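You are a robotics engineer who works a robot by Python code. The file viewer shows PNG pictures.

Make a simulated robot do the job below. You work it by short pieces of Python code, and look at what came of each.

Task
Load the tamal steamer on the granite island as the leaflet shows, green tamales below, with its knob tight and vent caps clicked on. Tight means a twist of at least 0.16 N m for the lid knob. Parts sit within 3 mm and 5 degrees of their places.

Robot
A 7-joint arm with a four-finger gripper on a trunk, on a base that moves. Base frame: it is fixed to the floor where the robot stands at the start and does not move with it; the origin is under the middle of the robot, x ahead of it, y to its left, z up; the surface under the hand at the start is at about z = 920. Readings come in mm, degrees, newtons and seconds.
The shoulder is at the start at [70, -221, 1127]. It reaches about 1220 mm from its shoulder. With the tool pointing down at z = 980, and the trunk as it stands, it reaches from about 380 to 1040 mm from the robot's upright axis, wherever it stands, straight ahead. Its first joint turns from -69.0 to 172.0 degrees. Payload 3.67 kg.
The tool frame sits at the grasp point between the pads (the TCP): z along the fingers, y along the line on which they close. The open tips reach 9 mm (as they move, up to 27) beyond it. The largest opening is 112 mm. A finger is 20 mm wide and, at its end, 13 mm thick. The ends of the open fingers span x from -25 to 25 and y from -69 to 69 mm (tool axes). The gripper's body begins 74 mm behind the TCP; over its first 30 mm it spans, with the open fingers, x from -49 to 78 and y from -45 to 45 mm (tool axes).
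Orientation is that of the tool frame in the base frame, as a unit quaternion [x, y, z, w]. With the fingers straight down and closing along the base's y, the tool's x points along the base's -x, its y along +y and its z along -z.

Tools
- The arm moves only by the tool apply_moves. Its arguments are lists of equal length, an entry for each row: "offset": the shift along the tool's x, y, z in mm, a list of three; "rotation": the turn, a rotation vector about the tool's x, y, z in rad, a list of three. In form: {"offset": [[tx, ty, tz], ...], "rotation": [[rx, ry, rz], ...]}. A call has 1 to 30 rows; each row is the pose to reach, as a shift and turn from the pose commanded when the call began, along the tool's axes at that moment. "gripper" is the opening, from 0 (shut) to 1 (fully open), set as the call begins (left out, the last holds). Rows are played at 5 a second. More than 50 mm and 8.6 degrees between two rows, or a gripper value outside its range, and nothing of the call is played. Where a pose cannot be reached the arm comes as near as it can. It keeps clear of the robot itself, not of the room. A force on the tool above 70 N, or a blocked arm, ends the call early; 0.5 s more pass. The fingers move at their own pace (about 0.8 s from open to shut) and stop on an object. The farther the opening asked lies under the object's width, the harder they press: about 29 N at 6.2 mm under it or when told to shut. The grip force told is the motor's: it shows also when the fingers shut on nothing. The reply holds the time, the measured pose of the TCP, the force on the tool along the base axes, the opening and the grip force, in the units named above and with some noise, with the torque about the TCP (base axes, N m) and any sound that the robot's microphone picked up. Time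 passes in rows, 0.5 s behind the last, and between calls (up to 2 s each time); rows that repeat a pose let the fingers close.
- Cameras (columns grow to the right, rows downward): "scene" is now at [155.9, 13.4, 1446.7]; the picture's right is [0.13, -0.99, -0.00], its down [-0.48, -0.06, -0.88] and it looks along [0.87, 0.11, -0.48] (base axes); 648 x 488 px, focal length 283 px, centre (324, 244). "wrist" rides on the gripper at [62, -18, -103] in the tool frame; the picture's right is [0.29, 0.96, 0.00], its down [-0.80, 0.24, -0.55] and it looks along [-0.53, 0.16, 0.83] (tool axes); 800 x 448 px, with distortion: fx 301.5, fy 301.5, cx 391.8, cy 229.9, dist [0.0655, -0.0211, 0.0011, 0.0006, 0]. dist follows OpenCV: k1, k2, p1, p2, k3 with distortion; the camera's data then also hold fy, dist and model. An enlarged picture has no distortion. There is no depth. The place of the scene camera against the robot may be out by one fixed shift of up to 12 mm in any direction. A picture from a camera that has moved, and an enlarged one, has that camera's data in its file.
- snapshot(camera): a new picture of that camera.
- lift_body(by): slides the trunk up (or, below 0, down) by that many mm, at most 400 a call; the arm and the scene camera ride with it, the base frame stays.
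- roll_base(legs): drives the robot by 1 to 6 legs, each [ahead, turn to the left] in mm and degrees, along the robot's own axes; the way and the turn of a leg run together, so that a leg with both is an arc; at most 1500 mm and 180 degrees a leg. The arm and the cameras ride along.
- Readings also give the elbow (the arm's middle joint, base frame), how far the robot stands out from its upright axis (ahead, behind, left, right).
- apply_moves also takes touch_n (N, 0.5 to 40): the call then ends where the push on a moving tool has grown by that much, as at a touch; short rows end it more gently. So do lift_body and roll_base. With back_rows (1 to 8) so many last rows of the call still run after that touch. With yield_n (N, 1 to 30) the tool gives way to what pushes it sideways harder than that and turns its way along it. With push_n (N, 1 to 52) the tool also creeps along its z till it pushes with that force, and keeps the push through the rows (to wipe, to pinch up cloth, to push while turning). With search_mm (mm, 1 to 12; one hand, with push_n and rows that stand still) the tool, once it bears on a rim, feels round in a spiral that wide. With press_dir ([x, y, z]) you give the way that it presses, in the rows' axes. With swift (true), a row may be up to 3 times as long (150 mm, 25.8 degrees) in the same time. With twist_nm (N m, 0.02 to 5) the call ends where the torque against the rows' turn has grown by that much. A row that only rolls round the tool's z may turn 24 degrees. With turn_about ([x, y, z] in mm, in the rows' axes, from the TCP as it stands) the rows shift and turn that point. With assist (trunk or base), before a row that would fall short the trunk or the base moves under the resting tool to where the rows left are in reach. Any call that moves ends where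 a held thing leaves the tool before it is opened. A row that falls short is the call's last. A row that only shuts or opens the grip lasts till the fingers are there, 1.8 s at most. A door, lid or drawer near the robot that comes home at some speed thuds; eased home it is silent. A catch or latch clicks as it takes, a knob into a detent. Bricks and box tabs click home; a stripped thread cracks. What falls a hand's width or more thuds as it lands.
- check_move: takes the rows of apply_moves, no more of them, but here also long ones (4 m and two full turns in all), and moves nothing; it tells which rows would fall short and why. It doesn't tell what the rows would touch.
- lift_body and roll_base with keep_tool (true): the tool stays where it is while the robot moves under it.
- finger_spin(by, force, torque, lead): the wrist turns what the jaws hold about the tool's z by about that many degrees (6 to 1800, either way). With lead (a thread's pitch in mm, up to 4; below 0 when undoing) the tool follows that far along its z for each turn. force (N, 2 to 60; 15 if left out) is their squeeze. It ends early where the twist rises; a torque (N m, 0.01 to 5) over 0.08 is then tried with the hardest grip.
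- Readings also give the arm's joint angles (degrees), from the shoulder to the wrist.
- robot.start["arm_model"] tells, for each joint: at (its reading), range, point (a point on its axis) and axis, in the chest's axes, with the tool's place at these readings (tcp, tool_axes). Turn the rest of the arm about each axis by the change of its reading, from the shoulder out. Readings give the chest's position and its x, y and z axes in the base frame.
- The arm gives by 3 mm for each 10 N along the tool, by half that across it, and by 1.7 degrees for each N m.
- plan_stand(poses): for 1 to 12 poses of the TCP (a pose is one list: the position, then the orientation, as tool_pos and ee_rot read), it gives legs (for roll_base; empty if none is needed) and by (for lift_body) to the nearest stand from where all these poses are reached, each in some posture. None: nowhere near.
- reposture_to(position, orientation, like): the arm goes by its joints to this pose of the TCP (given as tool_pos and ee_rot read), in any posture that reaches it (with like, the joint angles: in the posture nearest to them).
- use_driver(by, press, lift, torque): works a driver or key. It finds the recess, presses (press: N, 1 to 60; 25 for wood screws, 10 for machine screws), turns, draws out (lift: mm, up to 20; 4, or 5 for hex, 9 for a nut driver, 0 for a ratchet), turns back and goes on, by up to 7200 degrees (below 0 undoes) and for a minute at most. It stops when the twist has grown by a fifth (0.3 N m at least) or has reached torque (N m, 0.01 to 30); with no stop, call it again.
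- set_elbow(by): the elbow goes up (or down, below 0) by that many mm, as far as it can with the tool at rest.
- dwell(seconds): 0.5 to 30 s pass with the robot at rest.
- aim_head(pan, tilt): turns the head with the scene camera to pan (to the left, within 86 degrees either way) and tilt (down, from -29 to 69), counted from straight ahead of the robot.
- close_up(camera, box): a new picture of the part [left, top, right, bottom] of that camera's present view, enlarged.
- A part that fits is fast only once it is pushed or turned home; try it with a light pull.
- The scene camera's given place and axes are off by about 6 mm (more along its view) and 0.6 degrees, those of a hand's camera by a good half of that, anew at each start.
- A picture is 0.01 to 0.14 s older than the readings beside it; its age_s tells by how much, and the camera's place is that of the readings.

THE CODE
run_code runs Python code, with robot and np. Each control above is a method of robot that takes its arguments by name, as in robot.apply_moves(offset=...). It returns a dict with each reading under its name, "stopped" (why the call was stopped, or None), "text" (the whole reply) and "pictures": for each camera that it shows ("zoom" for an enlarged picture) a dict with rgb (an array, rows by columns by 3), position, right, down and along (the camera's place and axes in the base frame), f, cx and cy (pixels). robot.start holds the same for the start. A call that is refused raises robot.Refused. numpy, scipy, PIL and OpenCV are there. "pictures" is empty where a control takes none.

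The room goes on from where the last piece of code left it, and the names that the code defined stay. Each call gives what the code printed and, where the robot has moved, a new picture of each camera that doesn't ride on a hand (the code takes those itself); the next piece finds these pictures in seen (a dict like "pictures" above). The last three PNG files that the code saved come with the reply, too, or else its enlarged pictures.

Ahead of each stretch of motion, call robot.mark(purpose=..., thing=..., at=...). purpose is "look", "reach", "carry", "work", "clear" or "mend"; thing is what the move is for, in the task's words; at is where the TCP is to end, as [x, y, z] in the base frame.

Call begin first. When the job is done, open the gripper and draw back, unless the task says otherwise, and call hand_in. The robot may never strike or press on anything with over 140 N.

Request:
begin()

```text
The code runs in /workdir/runs/start0.
time_s: 0.0
tool_pos: [669.2, -8.9, 1257.0]
ee_rot: [0.0, 1.0, 0.0, 0.0]
force: [-0.2, 0.6, -0.6]
torque: [-0.02, 0.0, 0.0]
width: 111.7
grasp_force: 0.1
joint angles: [164.4, -2.2, 22.0, 95.8, -4.2, -68.9, 23.3]
elbow: [244.7, -186.4, 1617.2]
trunk travel left (down, up): [-575.0, 265.0]
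robot x, y, heading: [0.7, -2.2, 0.3]
stands out: [728.0, 280.0, 300.0, 300.0]
chest position: [0.0, -1.0, 1127.2]
chest axes: [[1.0, 0.0, -0.0001], [0.0, 1.0, 0.0002], [0.0001, -0.0002, 1.0]]
head pan, tilt: [7.4, 28.8]
at 0 s; pictures: scene
```

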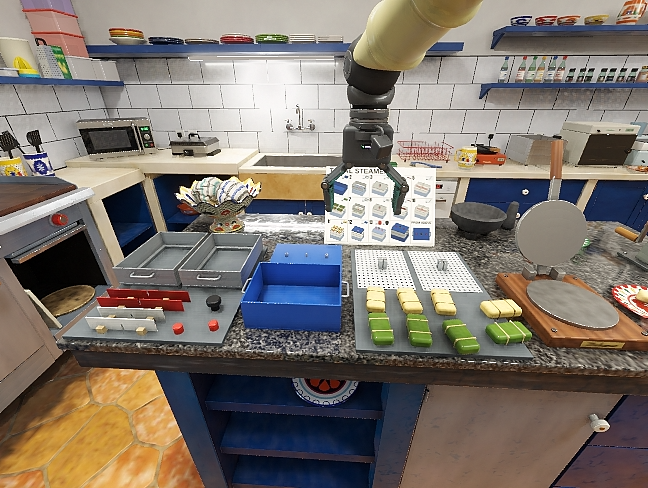

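```python
import numpy as np, cv2
from PIL import Image
print(robot.start.keys())
print(robot.start['arm_model'])
def save(p,name):
    Image.fromarray(p['rgb']).save(name)
r=robot.close_up(camera='scene',box=[315,160,445,255]); save(r['pictures']['zoom'],'leaf.png')
print({k:v for k,v in r['pictures']['zoom'].items() if k!='rgb'}, r['pictures']['zoom']['rgb'].shape)
r=robot.snapshot(camera='wrist'); save(r['pictures']['wrist'],'w.png')
print({k:v for k,v in r['pictures']['wrist'].items() if k!='rgb'})
r=robot.close_up(camera='scene',box=[50,215,290,365]); save(r['pictures']['zoom'],'left.png')
```

```text
dict_keys(['stopped', 'text', 'time_s', 'tool_pos', 'ee_rot', 'force', 'torque', 'width', 'grasp_force', 'joint angles', 'elbow', 'trunk travel left (down, up)', 'robot x, y, heading', 'stands out', 'chest position', 'chest axes', 'head pan, tilt', 'pictures', 'arm_model'])
{'at': [164.36, -2.17, 21.99, 95.82, -4.15, -68.9, 23.27], 'range': [[-66.0, 170.0], [-23.0, 147.0], [-147.0, 147.0], [2.0, 144.0], [-164.0, 164.0], [-115.0, 115.0], [-172.0, 172.0]], 'point': [[69.8, -136.0, 0.1], [69.8, -221.3, 0.1], [111.8, -215.3, 150.3], [242.3, -187.9, 490.9], [387.1, -128.5, 469.7], [666.9, -8.3, 352.3], [666.9, -8.3, 297.3]], 'axis': [[0.0, -1.0, 0.0002], [0.963, 0.0, -0.2694], [0.2692, 0.038, 0.9623], [-0.3701, 0.9266, 0.067], [0.8573, 0.3684, -0.3597], [0.395, -0.9187, 0.0006], [0.0006, -0.0004, -1.0]], 'slides': [False, False, False, False, False, False, False], 'tcp': [667.0, -8.4, 130.8], 'tool_axes': [[-1.0, 0.0, -0.0006], [0.0, 1.0, -0.0004], [0.0006, -0.0004, -1.0]]}
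{'position': array([ 155.9,   13.4, 1446.7]), 'right': array([ 1.287e-01, -9.917e-01, -2.000e-04]), 'down': array([-0.4786, -0.0619, -0.8759]), 'along': array([ 0.8686,  0.1128, -0.4826]), 'f': 1408.7, 'cx': 44.9, 'cy': 425.9, 'age_s': 0.067} (488, 648, 3)
{'position': array([ 607. ,  -27.3, 1359.7]), 'right': array([-2.870e-01,  9.579e-01,  2.000e-04]), 'down': array([0.7965, 0.2386, 0.5556]), 'along': array([ 0.5322,  0.1595, -0.8315]), 'f': 301.5, 'cx': 391.8, 'cy': 229.9, 'fy': 301.5, 'dist': array([ 0.0655, -0.0211,  0.0011,  0.0006,  0.    ]), 'model': 'radial', 'age_s': 0.083}
at 0 s; pictures: leaf.png, w.png, left.png
```

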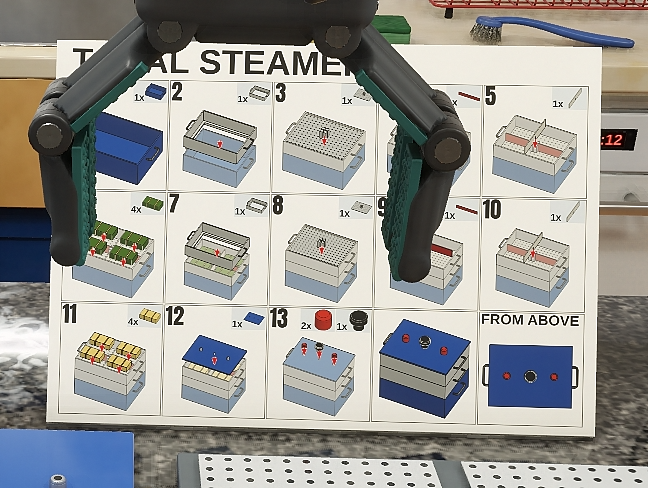

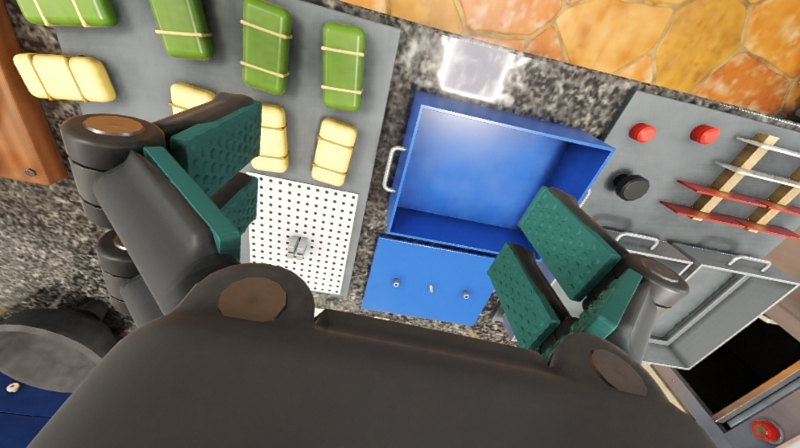

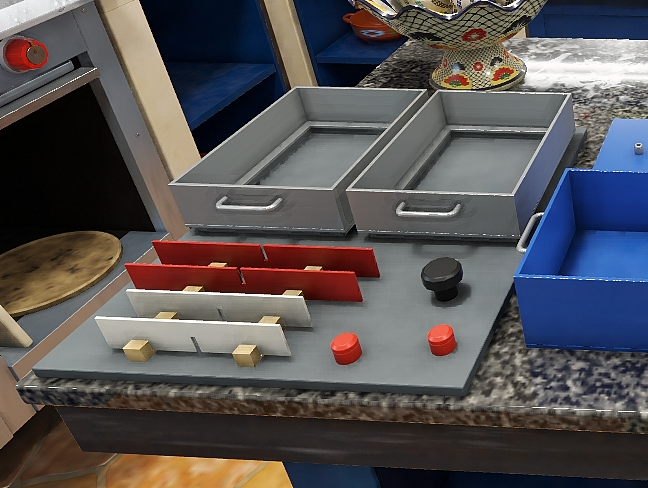

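```python
def zoom(box,name,cam='scene',up=1):
    r=robot.close_up(camera=cam,box=box); p=r['pictures']['zoom']
    im=Image.fromarray(p['rgb'])
    if up!=1: im=im.resize((int(im.width*up),int(im.height*up)),Image.LANCZOS)
    im.save(name); return p
zoom([325,172,385,222],'a.png',up=1.6)
zoom([378,172,438,222],'b.png',up=1.6)
zoom([325,205,438,250],'c.png',up=2)
```

```text
at 0 s; pictures: a.png, b.png, c.png
```

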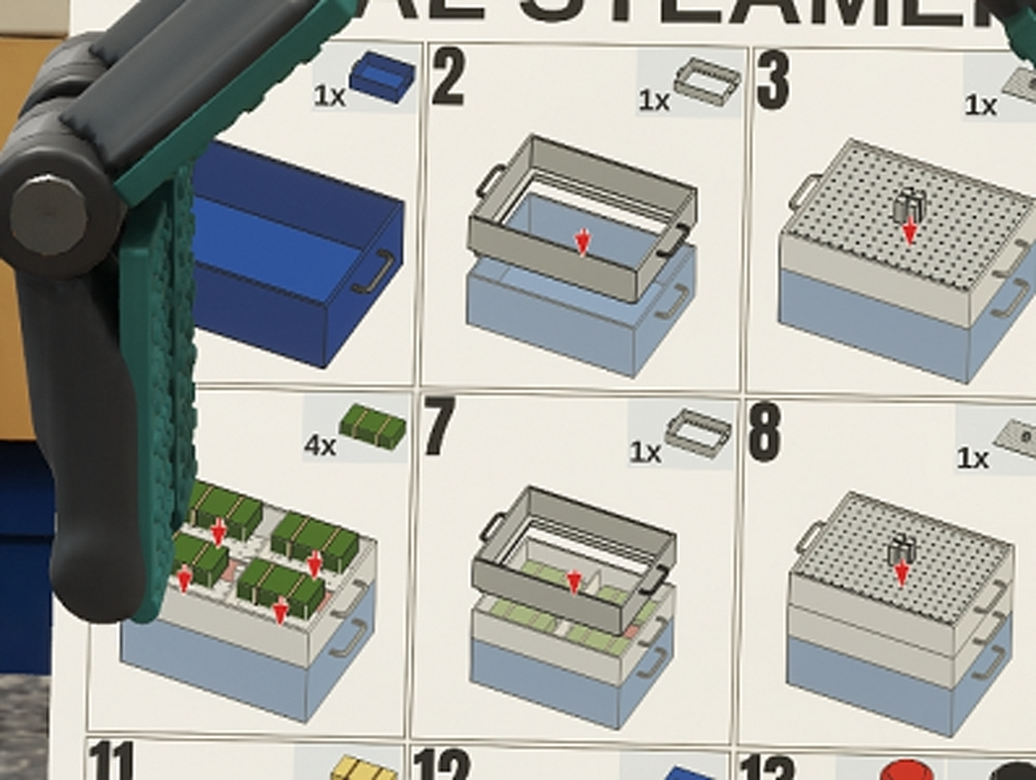

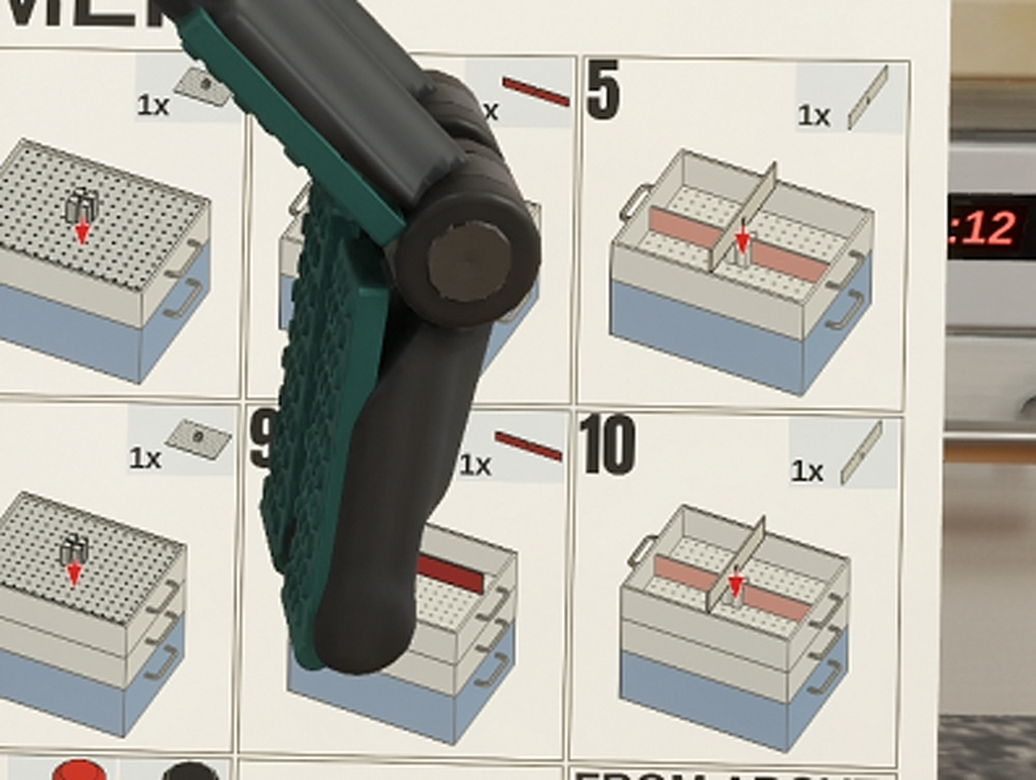

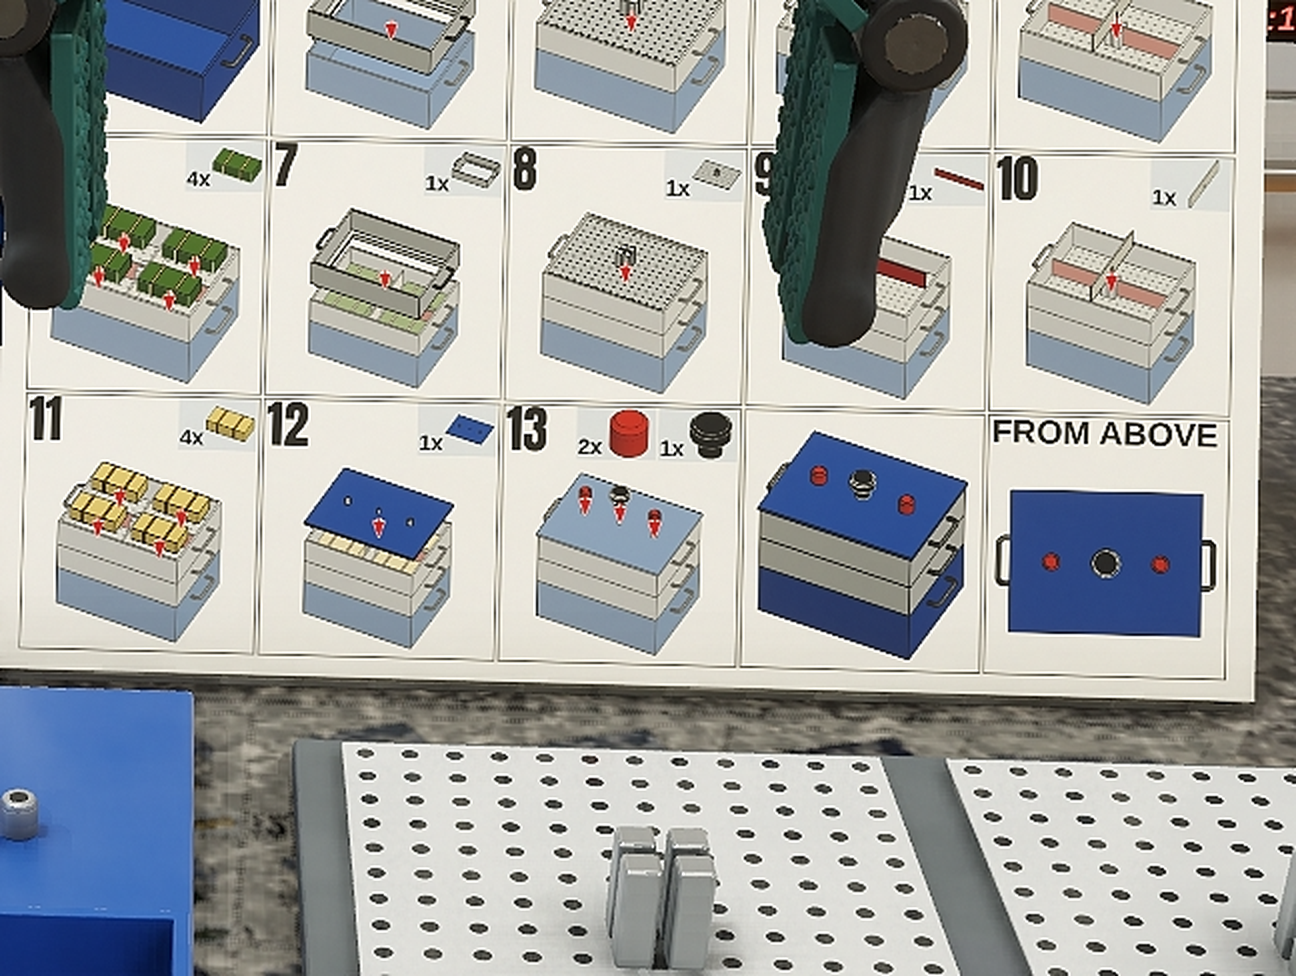

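```python
Z={}
Z['pot']=zoom([232,235,362,340],'a.png',up=1.6)
Z['racks']=zoom([345,235,495,320],'b.png',up=1.6)
Z['tam']=zoom([350,275,540,370],'c.png',up=1.6)
```

```text
at 0 s; pictures: a.png, b.png, c.png
```

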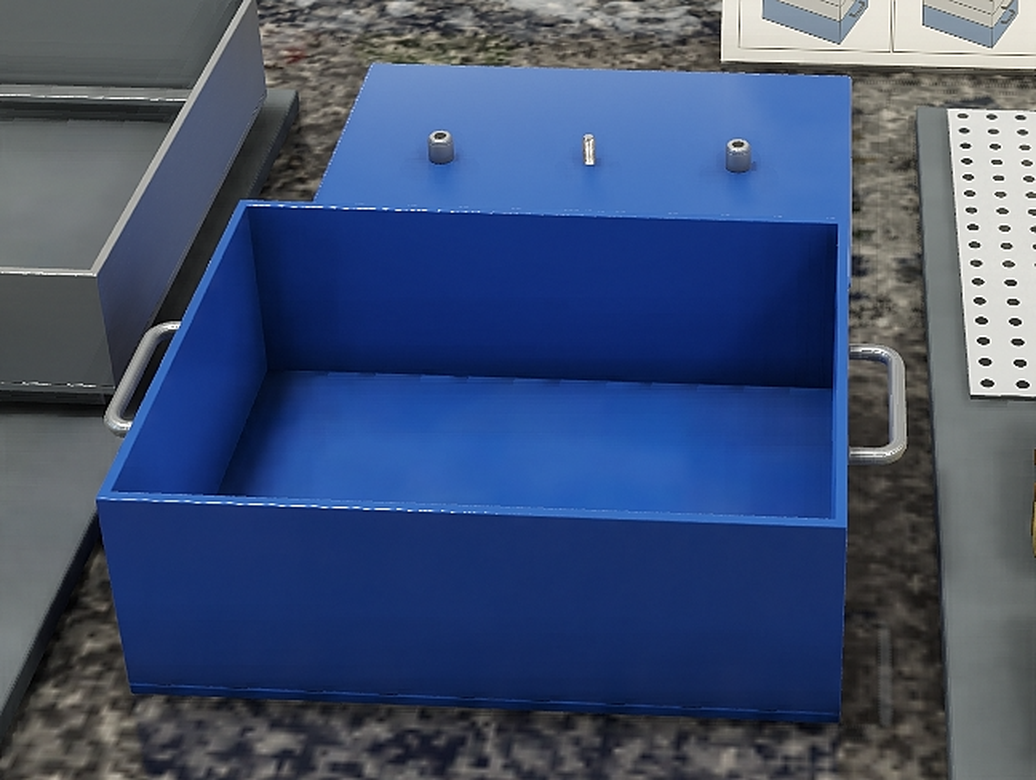

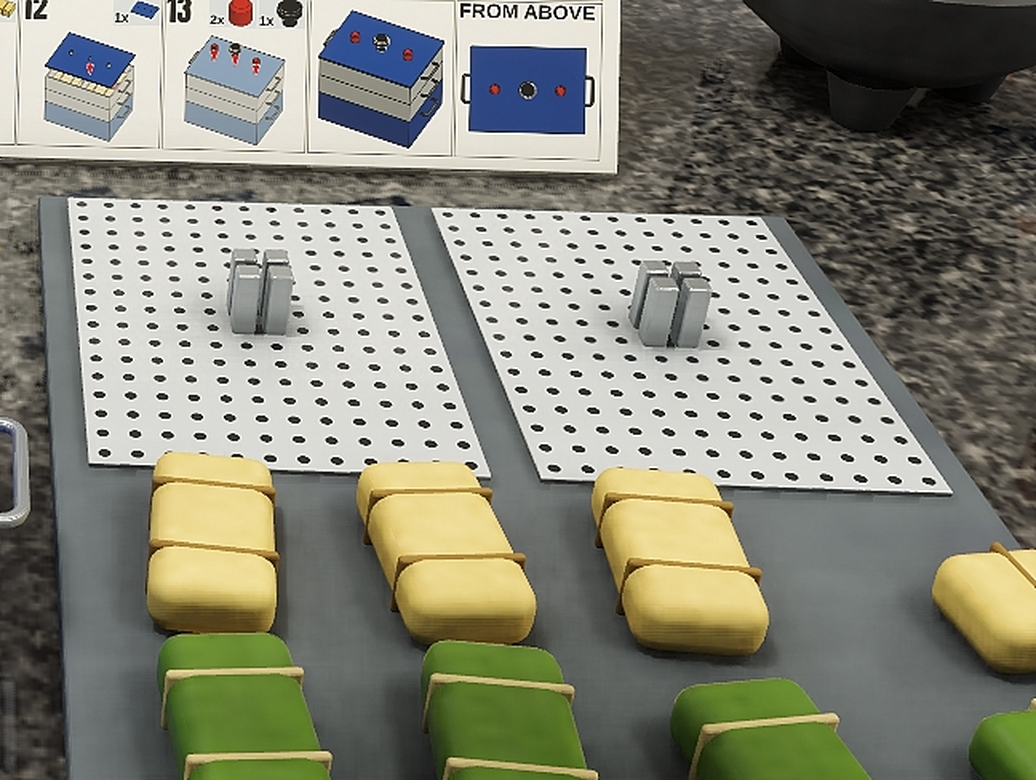

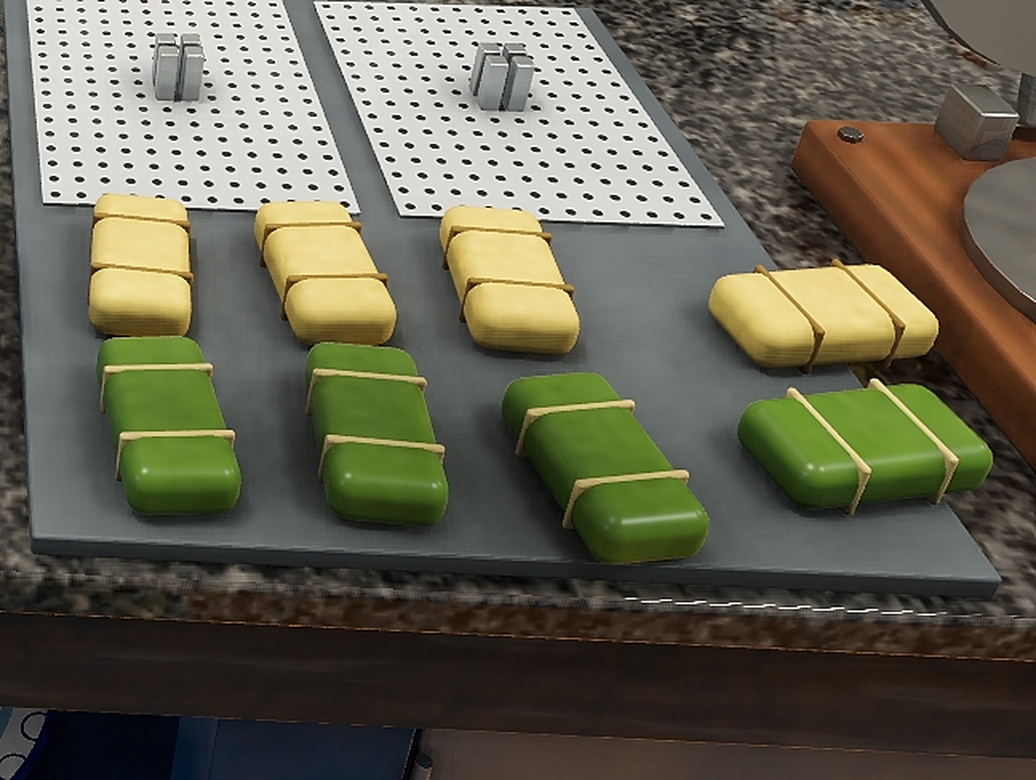

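```python
Z['tier']=zoom([105,222,270,300],'a.png',up=1.8)
Z['div']=zoom([75,278,200,345],'b.png',up=1.8)
Z['knob']=zoom([160,280,245,345],'c.png',up=1.6)
```

```text
at 0 s; pictures: a.png, b.png, c.png
```

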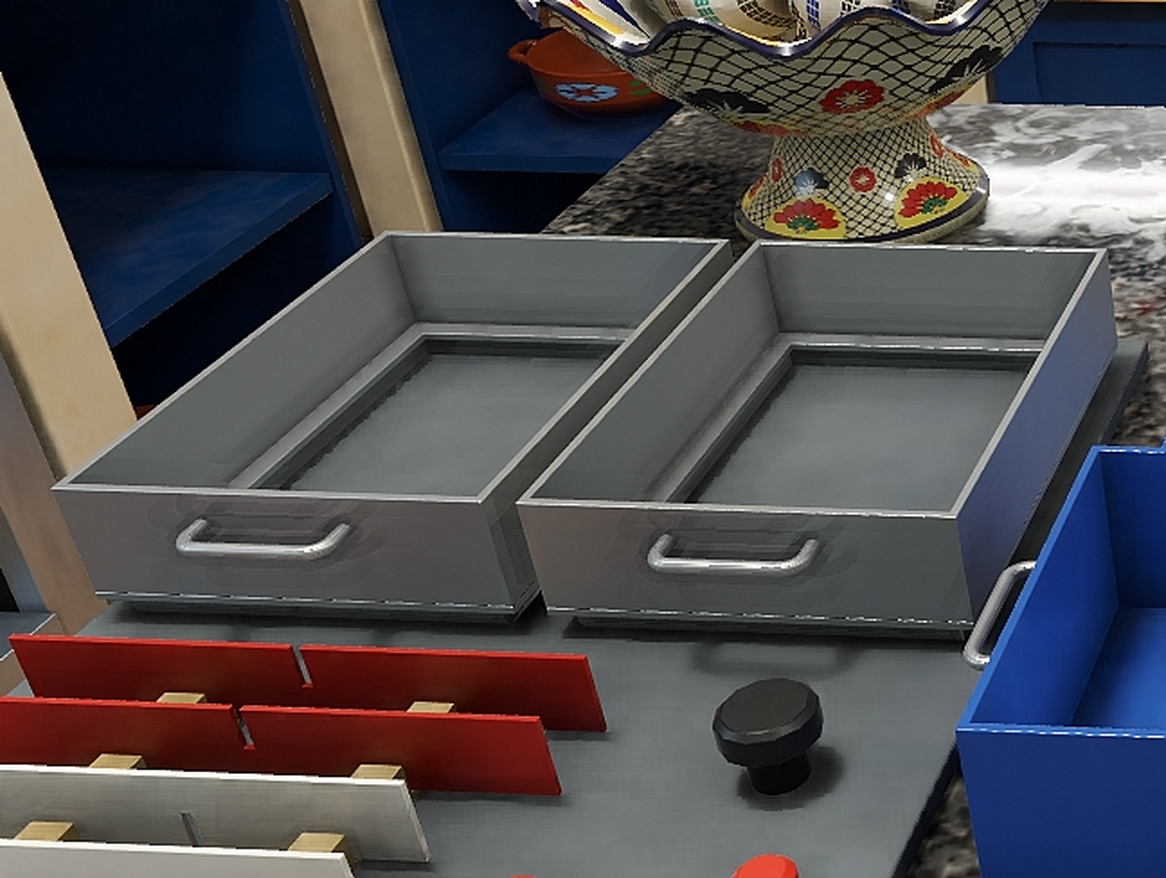

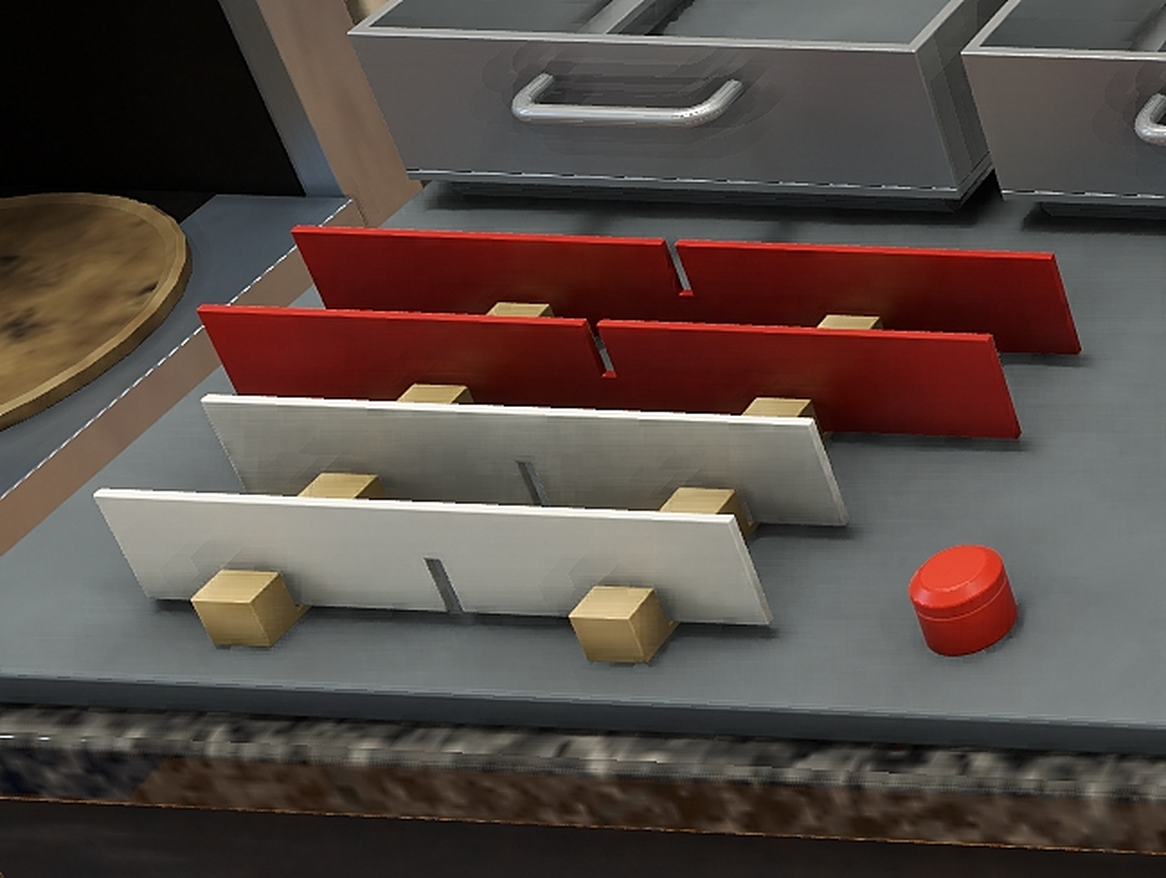

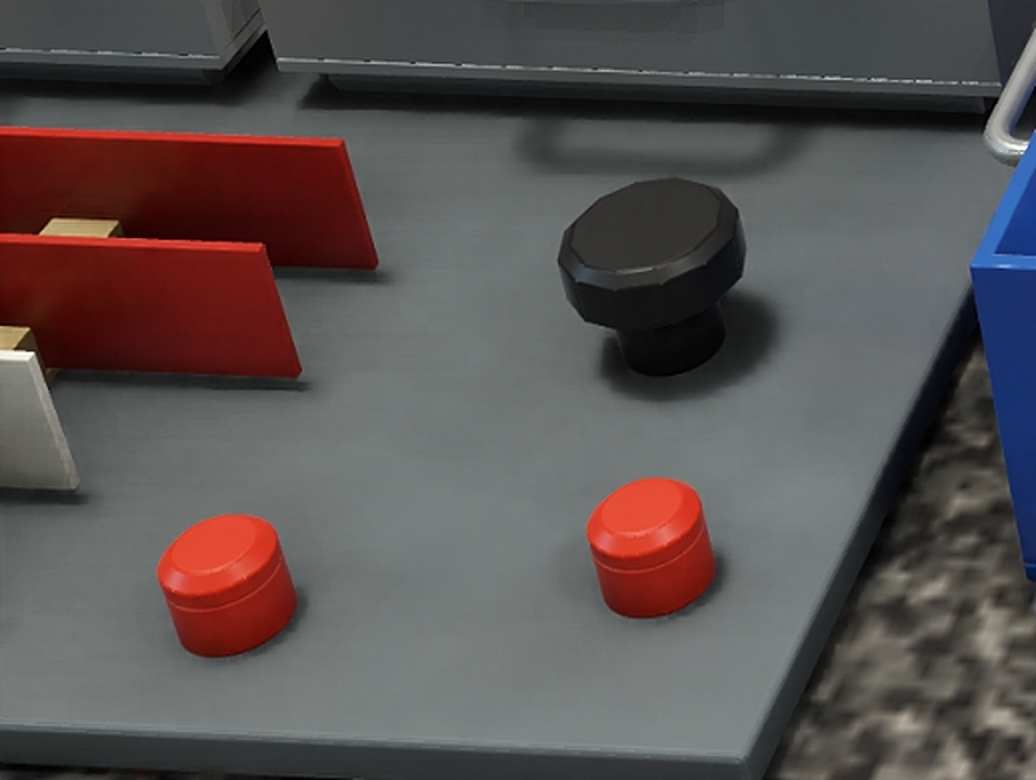

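```python
Z['wpot']=zoom([350,70,630,340],'a.png',cam='wrist',up=1.6)
Z['wdiv']=zoom([590,80,800,380],'b.png',cam='wrist',up=1.6)
Z['wtam']=zoom([0,0,420,310],'c.png',cam='wrist',up=1.6)
for k in ['wpot','wdiv','wtam']:
    print({a:v for a,v in Z[k].items() if a!='rgb'},Z[k]['rgb'].shape)
```

```text
{'position': array([ 607. ,  -27.3, 1359.7]), 'right': array([-2.870e-01,  9.579e-01,  2.000e-04]), 'down': array([0.7965, 0.2386, 0.5556]), 'along': array([ 0.5322,  0.1595, -0.8315]), 'f': 507.0, 'cx': 241.0, 'cy': 264.6, 'age_s': 0.083} (448, 800, 3)
{'position': array([ 607. ,  -27.3, 1359.7]), 'right': array([-2.870e-01,  9.579e-01,  2.000e-04]), 'down': array([0.7965, 0.2386, 0.5556]), 'along': array([ 0.5322,  0.1595, -0.8315]), 'f': 465.4, 'cx': 181.4, 'cy': 224.3, 'age_s': 0.083} (448, 800, 3)
{'position': array([ 607. ,  -27.3, 1359.7]), 'right': array([-2.870e-01,  9.579e-01,  2.000e-04]), 'down': array([0.7965, 0.2386, 0.5556]), 'along': array([ 0.5322,  0.1595, -0.8315]), 'f': 445.3, 'cx': 591.6, 'cy': 330.3, 'age_s': 0.083} (448, 800, 3)
at 0 s; pictures: a.png, b.png, c.png
```

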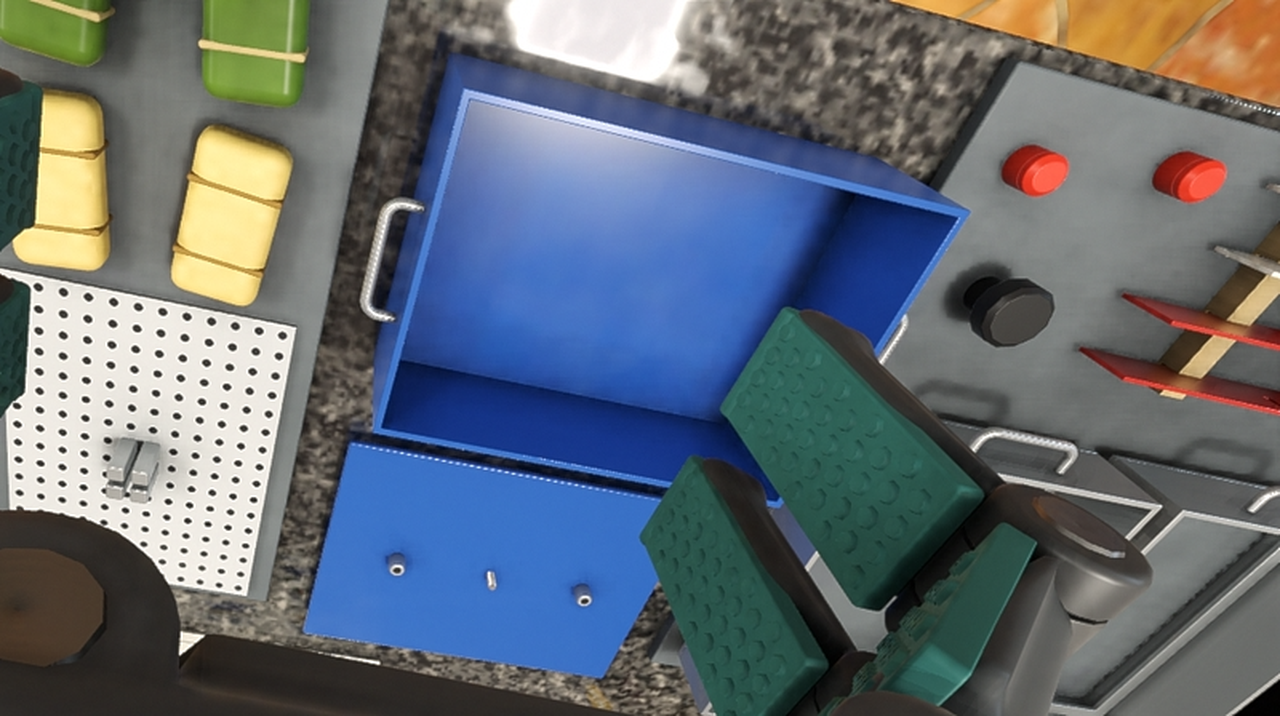

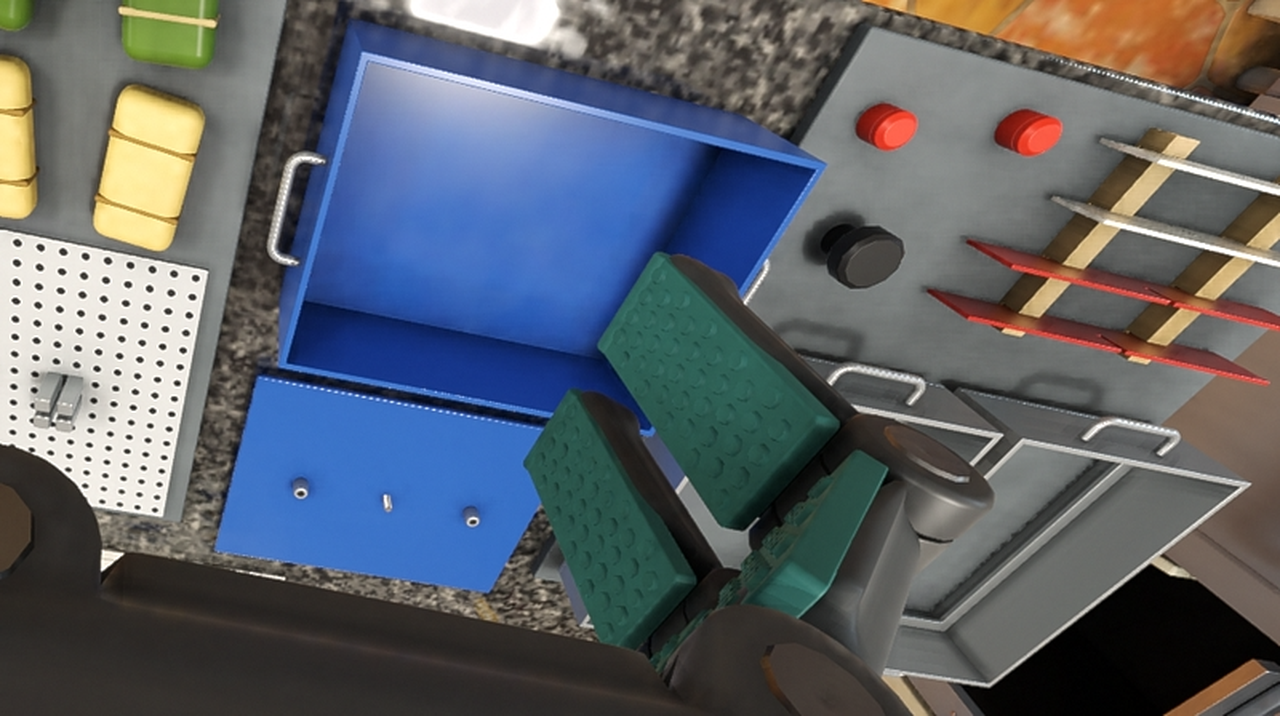

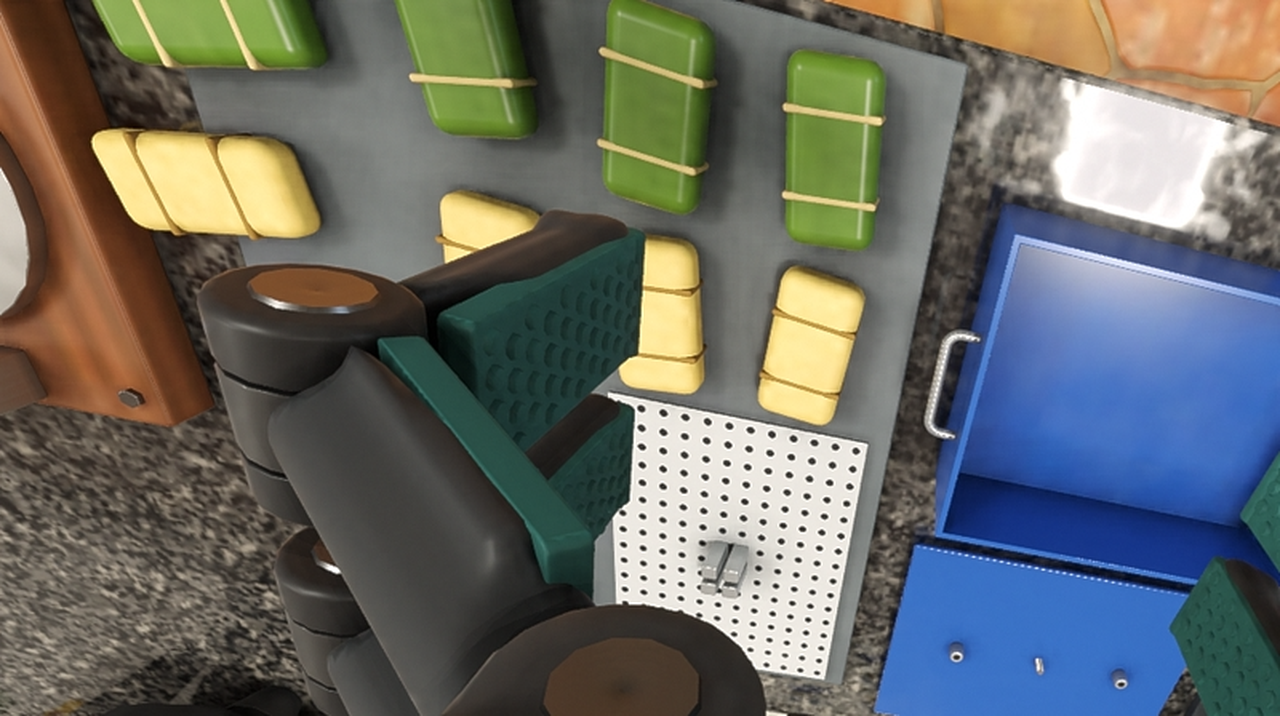

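```python
from scipy.spatial.transform import Rotation as Rot
from scipy.optimize import least_squares
np.set_printoptions(precision=1,suppress=True,linewidth=160)
def camR(p):
    M=np.array([p['right'],p['down'],p['along']],float)
    u,s,vt=np.linalg.svd(M); return u@vt
def ray(p,u,v,up=1):
    if up!=1:
        u=(u+0.5)/up-0.5; v=(v+0.5)/up-0.5
    if 'dist' in p:
        K=np.array([[p['f'],0,p['cx']],[0,p.get('fy',p['f']),p['cy']],[0,0,1]])
        x,y=cv2.undistortPoints(np.array([[[u,v]]],float),K,np.array(p['dist'],float))[0,0]
    else:
        x=(u-p['cx'])/p['f']; y=(v-p['cy'])/p['f']
    d=camR(p).T@np.array([x,y,1.]); return np.array(p['position'],float),d/np.linalg.norm(d)
def onz(p,u,v,z,up=1):
    o,d=ray(p,u,v,up); return o+d*(z-o[2])/d[2]
def proj(p,P):
    P=np.atleast_2d(np.array(P,float)); c=(P-np.array(p['position']))@camR(p).T
    x=c[:,0]/c[:,2]; y=c[:,1]/c[:,2]
    if 'dist' in p:
        k1,k2,p1,p2,k3=p['dist']; r2=x*x+y*y; g=1+k1*r2+k2*r2*r2+k3*r2**3
        x,y=x*g+2*p1*x*y+p2*(r2+2*x*x), y*g+p1*(r2+2*y*y)+2*p2*x*y
    return np.stack([p['f']*x+p['cx'],p.get('fy',p['f'])*y+p['cy']],1)
def tri(*rays):
    A=np.zeros((3,3));b=np.zeros(3)
    for o,d in rays:
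        M=np.eye(3)-np.outer(d,d);A+=M;b+=M@o
    P=np.linalg.solve(A,b)
    return P,[round(float(np.linalg.norm(np.cross(P-o,d))),1) for o,d in rays]
S=Z['pot'];W=Z['wpot']
pts={'pot near right top':((846,524),(465,91)),'pot near left top':((97,498),(969,212)),'pot far right top':((849,219),(375,431)),
'pot near right bot':((838,721),(450,55)),'lid far right':((851,76),(305,633)),'lid far left':((371,63),(603,678)),
'ventR':((738,143),(396,569)),'ventL':((440,135),(584,600)),'stud':((588,136),(492,586))}
for k,(a,b) in pts.items():
    print(k,*tri(ray(S,*a,1.6),ray(W,*b,1.6)))
print('tier2 near left',*tri(ray(Z['tier'],52,488,1.8),ray(Z['wdiv'],1250,483,1.6)))
print('tier2 far left',*tri(ray(Z['tier'],384,232,1.8),ray(Z['wdiv'],990,686,1.6)))
print('tier2 near right',*tri(ray(Z['tier'],481,502,1.8),ray(Z['wdiv'],1022,439,1.6)))
print('tier1 near left',*tri(ray(Z['tier'],517,502,1.8),ray(Z['wdiv'],1003,435,1.6)))
print('red far right top',*tri(ray(Z['div'],1054,254,1.8),ray(Z['wdiv'],929,290,1.6)))
print('red far left top',*tri(ray(Z['div'],292,229,1.8),ray(Z['wdiv'],1269,382,1.6)))
print('knob',*tri(ray(Z['knob'],650,225,1.6),ray(Z['wdiv'],872,258,1.6)))
print('cap1',*tri(ray(Z['knob'],645,507,1.6),ray(Z['wdiv'],897,128,1.6)))
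print('cap2',*tri(ray(Z['knob'],218,545,1.6),ray(Z['wdiv'],1041,134,1.6)))
print('tray corner',*tri(ray(Z['knob'],748,757,1.6),ray(Z['wdiv'],872,27,1.6)))
print('rack1 near left',*tri(ray(Z['racks'],89,463,1.6),ray(Z['wpot'],297,326,1.6)))
print('rack1 far left',*tri(ray(Z['racks'],68,199,1.6),ray(Z['wpot'],247,596,1.6)))
print('tray2 near left',*tri(ray(Z['tam'],31,537,1.6),ray(Z['wtam'],966,66,1.6)))
```

```text
pot near right top [668.4  32.8 998.5] [7.1, 7.1]
pot near left top [652.9 276.4 992.4] [6.4, 6.4]
pot far right top [848.1  45.4 995.7] [7.1, 7.1]
pot near right bot [668.6  32.5 912.6] [7.5, 7.5]
lid far right [1102.6   60.9  917.7] [7.5, 7.5]
lid far left [1096.9  317.2  908.4] [6.2, 6.2]
ventR [1003.8  106.9  931.4] [8.6, 8.6]
ventL [1000.3  253.3  925.5] [7.3, 7.3]
stud [1002.5  180.   929.6] [8.0, 8.0]
tier2 near left [760.1 714.6 982.5] [4.7, 4.7]
tier2 far left [1010.9  740.7  976.4] [4.0, 4.0]
tier2 near right [774.  532.4 982. ] [5.0, 5.0]
tier1 near left [774.5 516.6 982.9] [5.1, 5.1]
red far right top [711.3 446.5 948.8] [18.8, 18.8]
red far left top [697.9 690.1 955.6] [5.0, 5.0]
knob [699.  375.2 952.6] [7.1, 7.1]
cap1 [629.8 344.2 939.8] [7.2, 7.2]
cap2 [609.  425.5 939.3] [6.9, 6.9]
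tray corner [588.6 307.  919.9] [6.3, 6.3]
rack1 near left [832.1  -7.2 928.9] [7.7, 7.7]
rack1 far left [1071.1    9.2  920.4] [8.0, 8.0]
tray2 near left [610.1  -8.3 924.5] [8.0, 8.0]
at 0 s; pictures: none, as the robot has not moved
```

```python
import pickle
def mosaic(cam,box,mag=5):
    """sharp undistorted picture of box, stitched from close_ups"""
    Wd,Ht=(648,488) if cam=='scene' else (800,448)
    f0=283. if cam=='scene' else 301.5
    tw,th=Wd/mag,Ht/mag
    l,t,r_,b=box
    nx=max(1,int(np.ceil((r_-l-tw)/(tw*0.85)))+1); ny=max(1,int(np.ceil((b-t-th)/(th*0.85)))+1)
    tiles=[]
    for y in np.linspace(t,max(t,b-th),ny):
        for x in np.linspace(l,max(l,r_-tw),nx):
            tiles.append(robot.close_up(camera=cam,box=[float(x),float(y),float(min(x+tw,Wd)),float(min(y+th,Ht))])['pictures']['zoom'])
    F=f0*mag
    x0=min((0-p['cx'])/p['f'] for p in tiles);x1=max((Wd-1-p['cx'])/p['f'] for p in tiles)
    y0=min((0-p['cy'])/p['f'] for p in tiles);y1=max((Ht-1-p['cy'])/p['f'] for p in tiles)
    cx,cy=-x0*F,-y0*F; w,h=int((x1-x0)*F),int((y1-y0)*F)
    acc=np.zeros((h,w,3),np.float32);wt=np.zeros((h,w),np.float32)
    m=np.minimum.outer(np.minimum(np.arange(Ht),np.arange(Ht)[::-1]),np.minimum(np.arange(Wd),np.arange(Wd)[::-1])).astype(np.float32).clip(0,30)
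    for p in tiles:
        s=F/p['f'];A=np.array([[s,0,cx-s*p['cx']],[0,s,cy-s*p['cy']]])
        mm=cv2.warpAffine(m,A,(w,h)); acc+=cv2.warpAffine(p['rgb'],A,(w,h),flags=cv2.INTER_CUBIC,borderMode=cv2.BORDER_REPLICATE).astype(np.float32)*mm[...,None]; wt+=mm
    out={k:tiles[0][k] for k in ['position','right','down','along']}
    out.update(rgb=(acc/np.maximum(wt,1e-6)[...,None]).clip(0,255).astype(np.uint8),f=F,cx=cx,cy=cy,cam=cam)
    return out
import time
t0=time.time()
V={}
V['s0']=mosaic('scene',[50,130,560,375],5); print(time.time()-t0,V['s0']['rgb'].shape)
V['w0']=mosaic('wrist',[0,0,800,380],4); print(time.time()-t0,V['w0']['rgb'].shape)
pickle.dump(V,open('V.pkl','wb'))
Z['grip']=zoom([310,120,420,222],'g.png',up=2)
Image.fromarray(V['s0']['rgb']).resize((1275,612)).save('a.png')
Image.fromarray(V['w0']['rgb']).resize((V['w0']['rgb'].shape[1]//2,V['w0']['rgb'].shape[0]//2)).save('b.png')
```

```text
16.862552404403687 (1225, 2552, 3)
49.9098379611969 (1489, 3083, 3)
at 0 s; pictures: g.png, a.png, b.png
```

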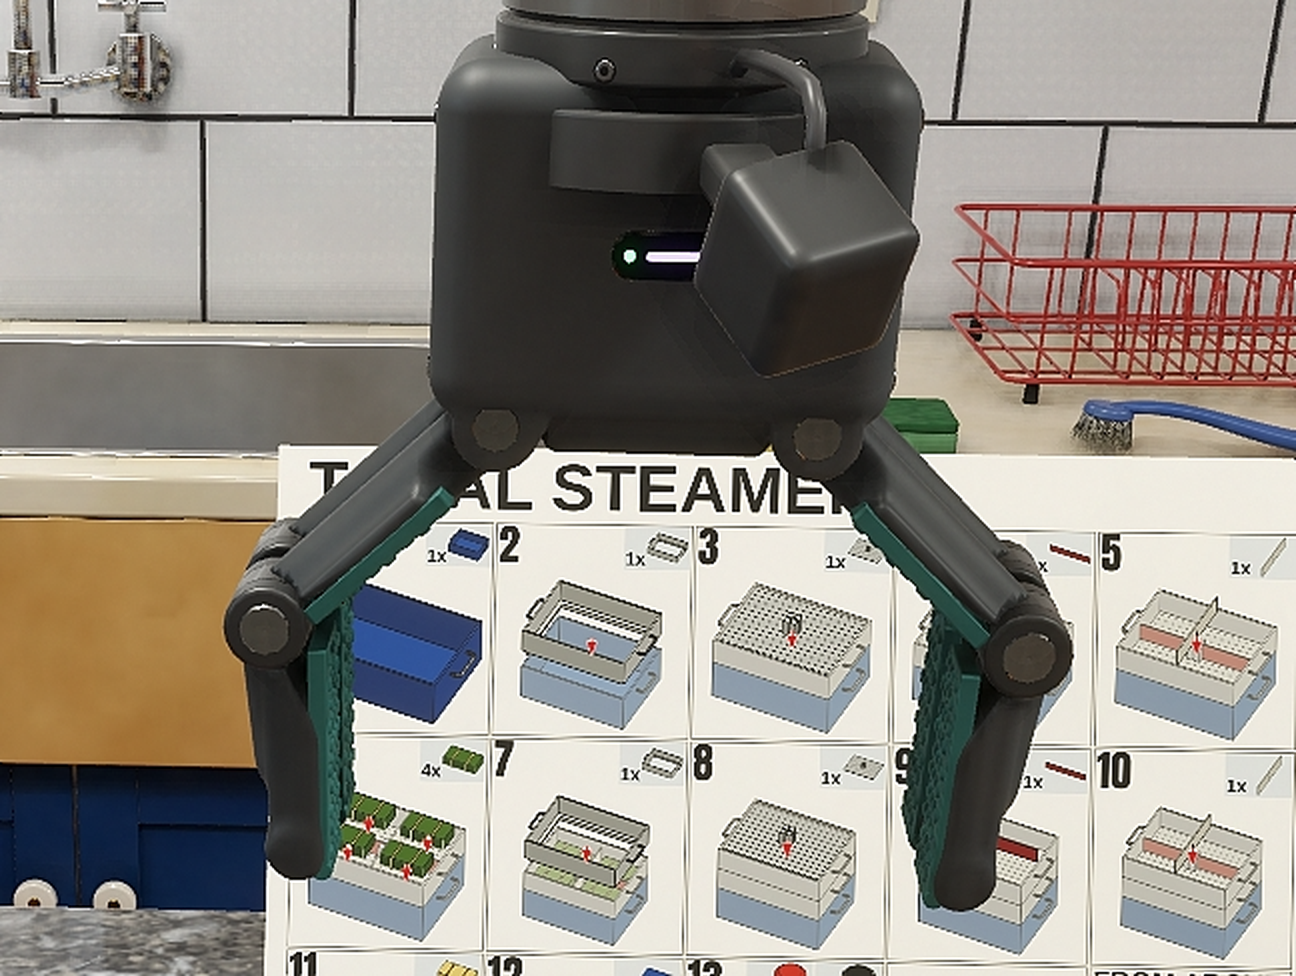

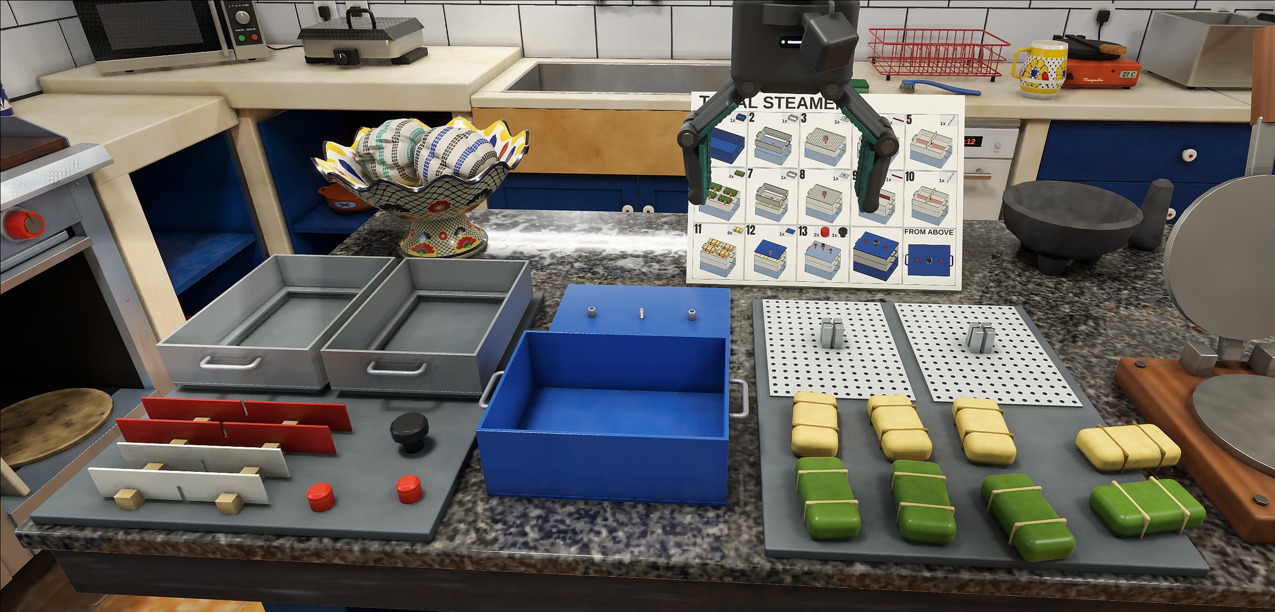

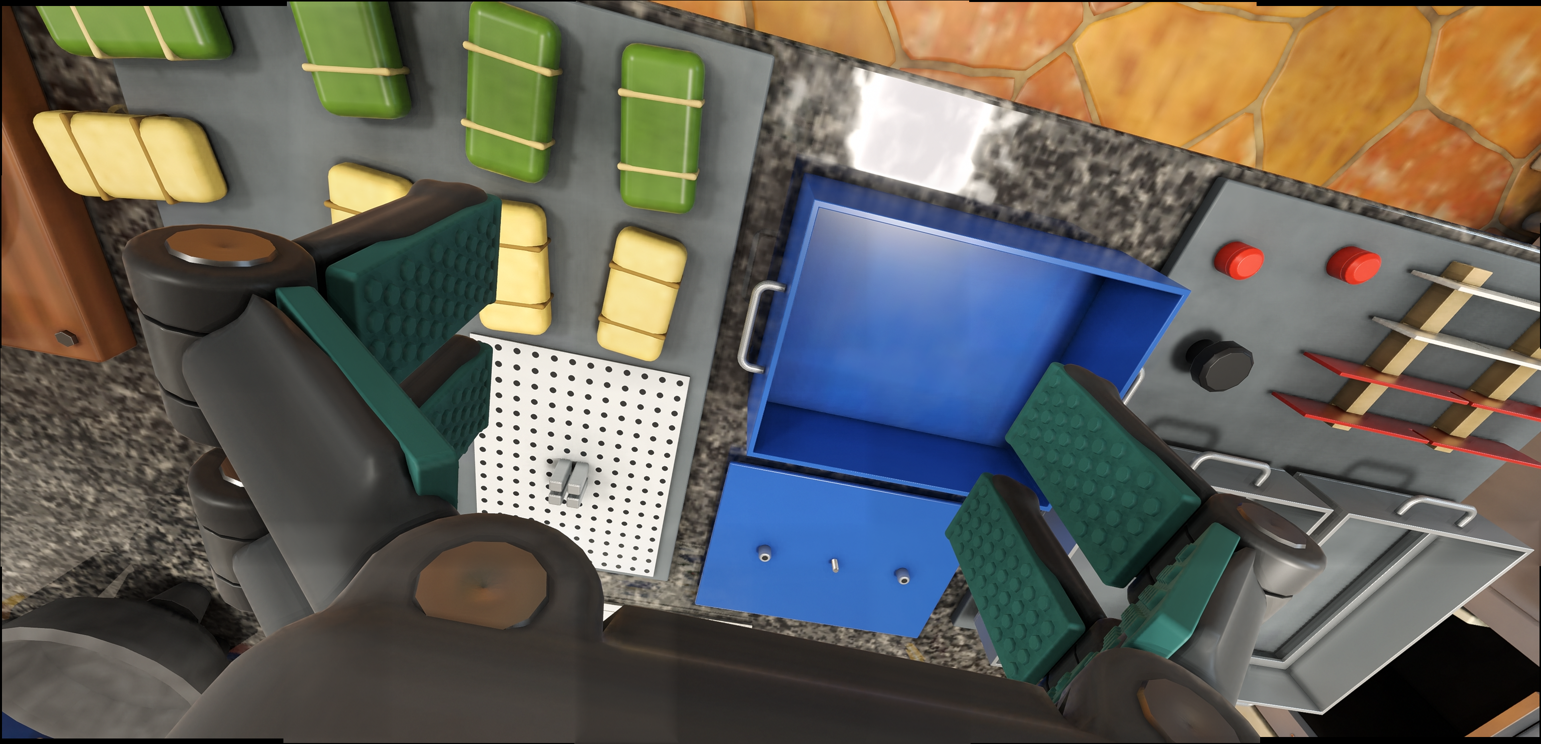

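```python
def onx(p,u,v,x,up=1):
    o,d=ray(p,u,v,up); return o+d*(x-o[0])/d[0]
for n,(u,v) in dict(pivL=(496,430),pivR=(817,438),knL=(262,628),knR=(1030,657),tipL=(330,880),tipR=(925,908),padL=(326,650),padR=(962,677),outL=(224,625),outR=(1073,655)).items():
    print(n,onx(Z['grip'],u,v,643.5,2))
def ortho(p,z,xr,yr,res=0.5,grid=0):
    """top view: up = +x, left = +y"""
    xs=np.arange(xr[1],xr[0],-res);ys=np.arange(yr[1],yr[0],-res)
    X,Y=np.meshgrid(xs,ys,indexing='ij')
    uv=proj(p,np.stack([X.ravel(),Y.ravel(),np.full(X.size,z)],1)).astype(np.float32)
    im=cv2.remap(p['rgb'],uv[:,0].reshape(X.shape),uv[:,1].reshape(X.shape),cv2.INTER_CUBIC)
    if grid:
        ov=im.copy()
        for x in np.arange(np.ceil(xr[0]/grid)*grid,xr[1],grid):
            r=int(round((xr[1]-x)/res)); cv2.line(ov,(0,r),(im.shape[1],r),(0,255,255),1)
        for y in np.arange(np.ceil(yr[0]/grid)*grid,yr[1],grid):
            c=int(round((yr[1]-y)/res)); cv2.line(ov,(c,0),(c,im.shape[0]),(0,255,255),1)
        im=cv2.addWeighted(im,0.65,ov,0.35,0)
        for x in np.arange(np.ceil(xr[0]/grid)*grid,xr[1],grid):
            cv2.putText(im,'%g'%x,(2,int(round((xr[1]-x)/res))-2),0,0.4,(255,0,255),1)
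        for y in np.arange(np.ceil(yr[0]/grid)*grid,yr[1],grid):
            cv2.putText(im,'%g'%y,(int(round((yr[1]-y)/res))+2,12),0,0.4,(255,0,255),1)
    return im
def sv(im,n): Image.fromarray(im).save(n)
sv(ortho(V['s0'],928,(550,1200),(-500,780),0.9,50),'a.png')
sv(ortho(V['w0'],928,(550,1200),(-500,780),0.9,50),'b.png')
```

```text
pivL [ 643.5   33.7 1332.6]
pivR [ 643.5  -22.5 1332.8]
knL [ 643.5   75.6 1294.8]
knR [ 643.5  -64.1 1295. ]
tipL [ 643.5   62.2 1245.1]
tipR [ 643.5  -51.3 1245.3]
padL [ 643.5   63.6 1291.1]
padR [ 643.5  -52.6 1290.7]
outL [ 643.5   82.7 1295.1]
outR [ 643.5  -71.6 1295.6]
at 0 s; pictures: a.png, b.png
```

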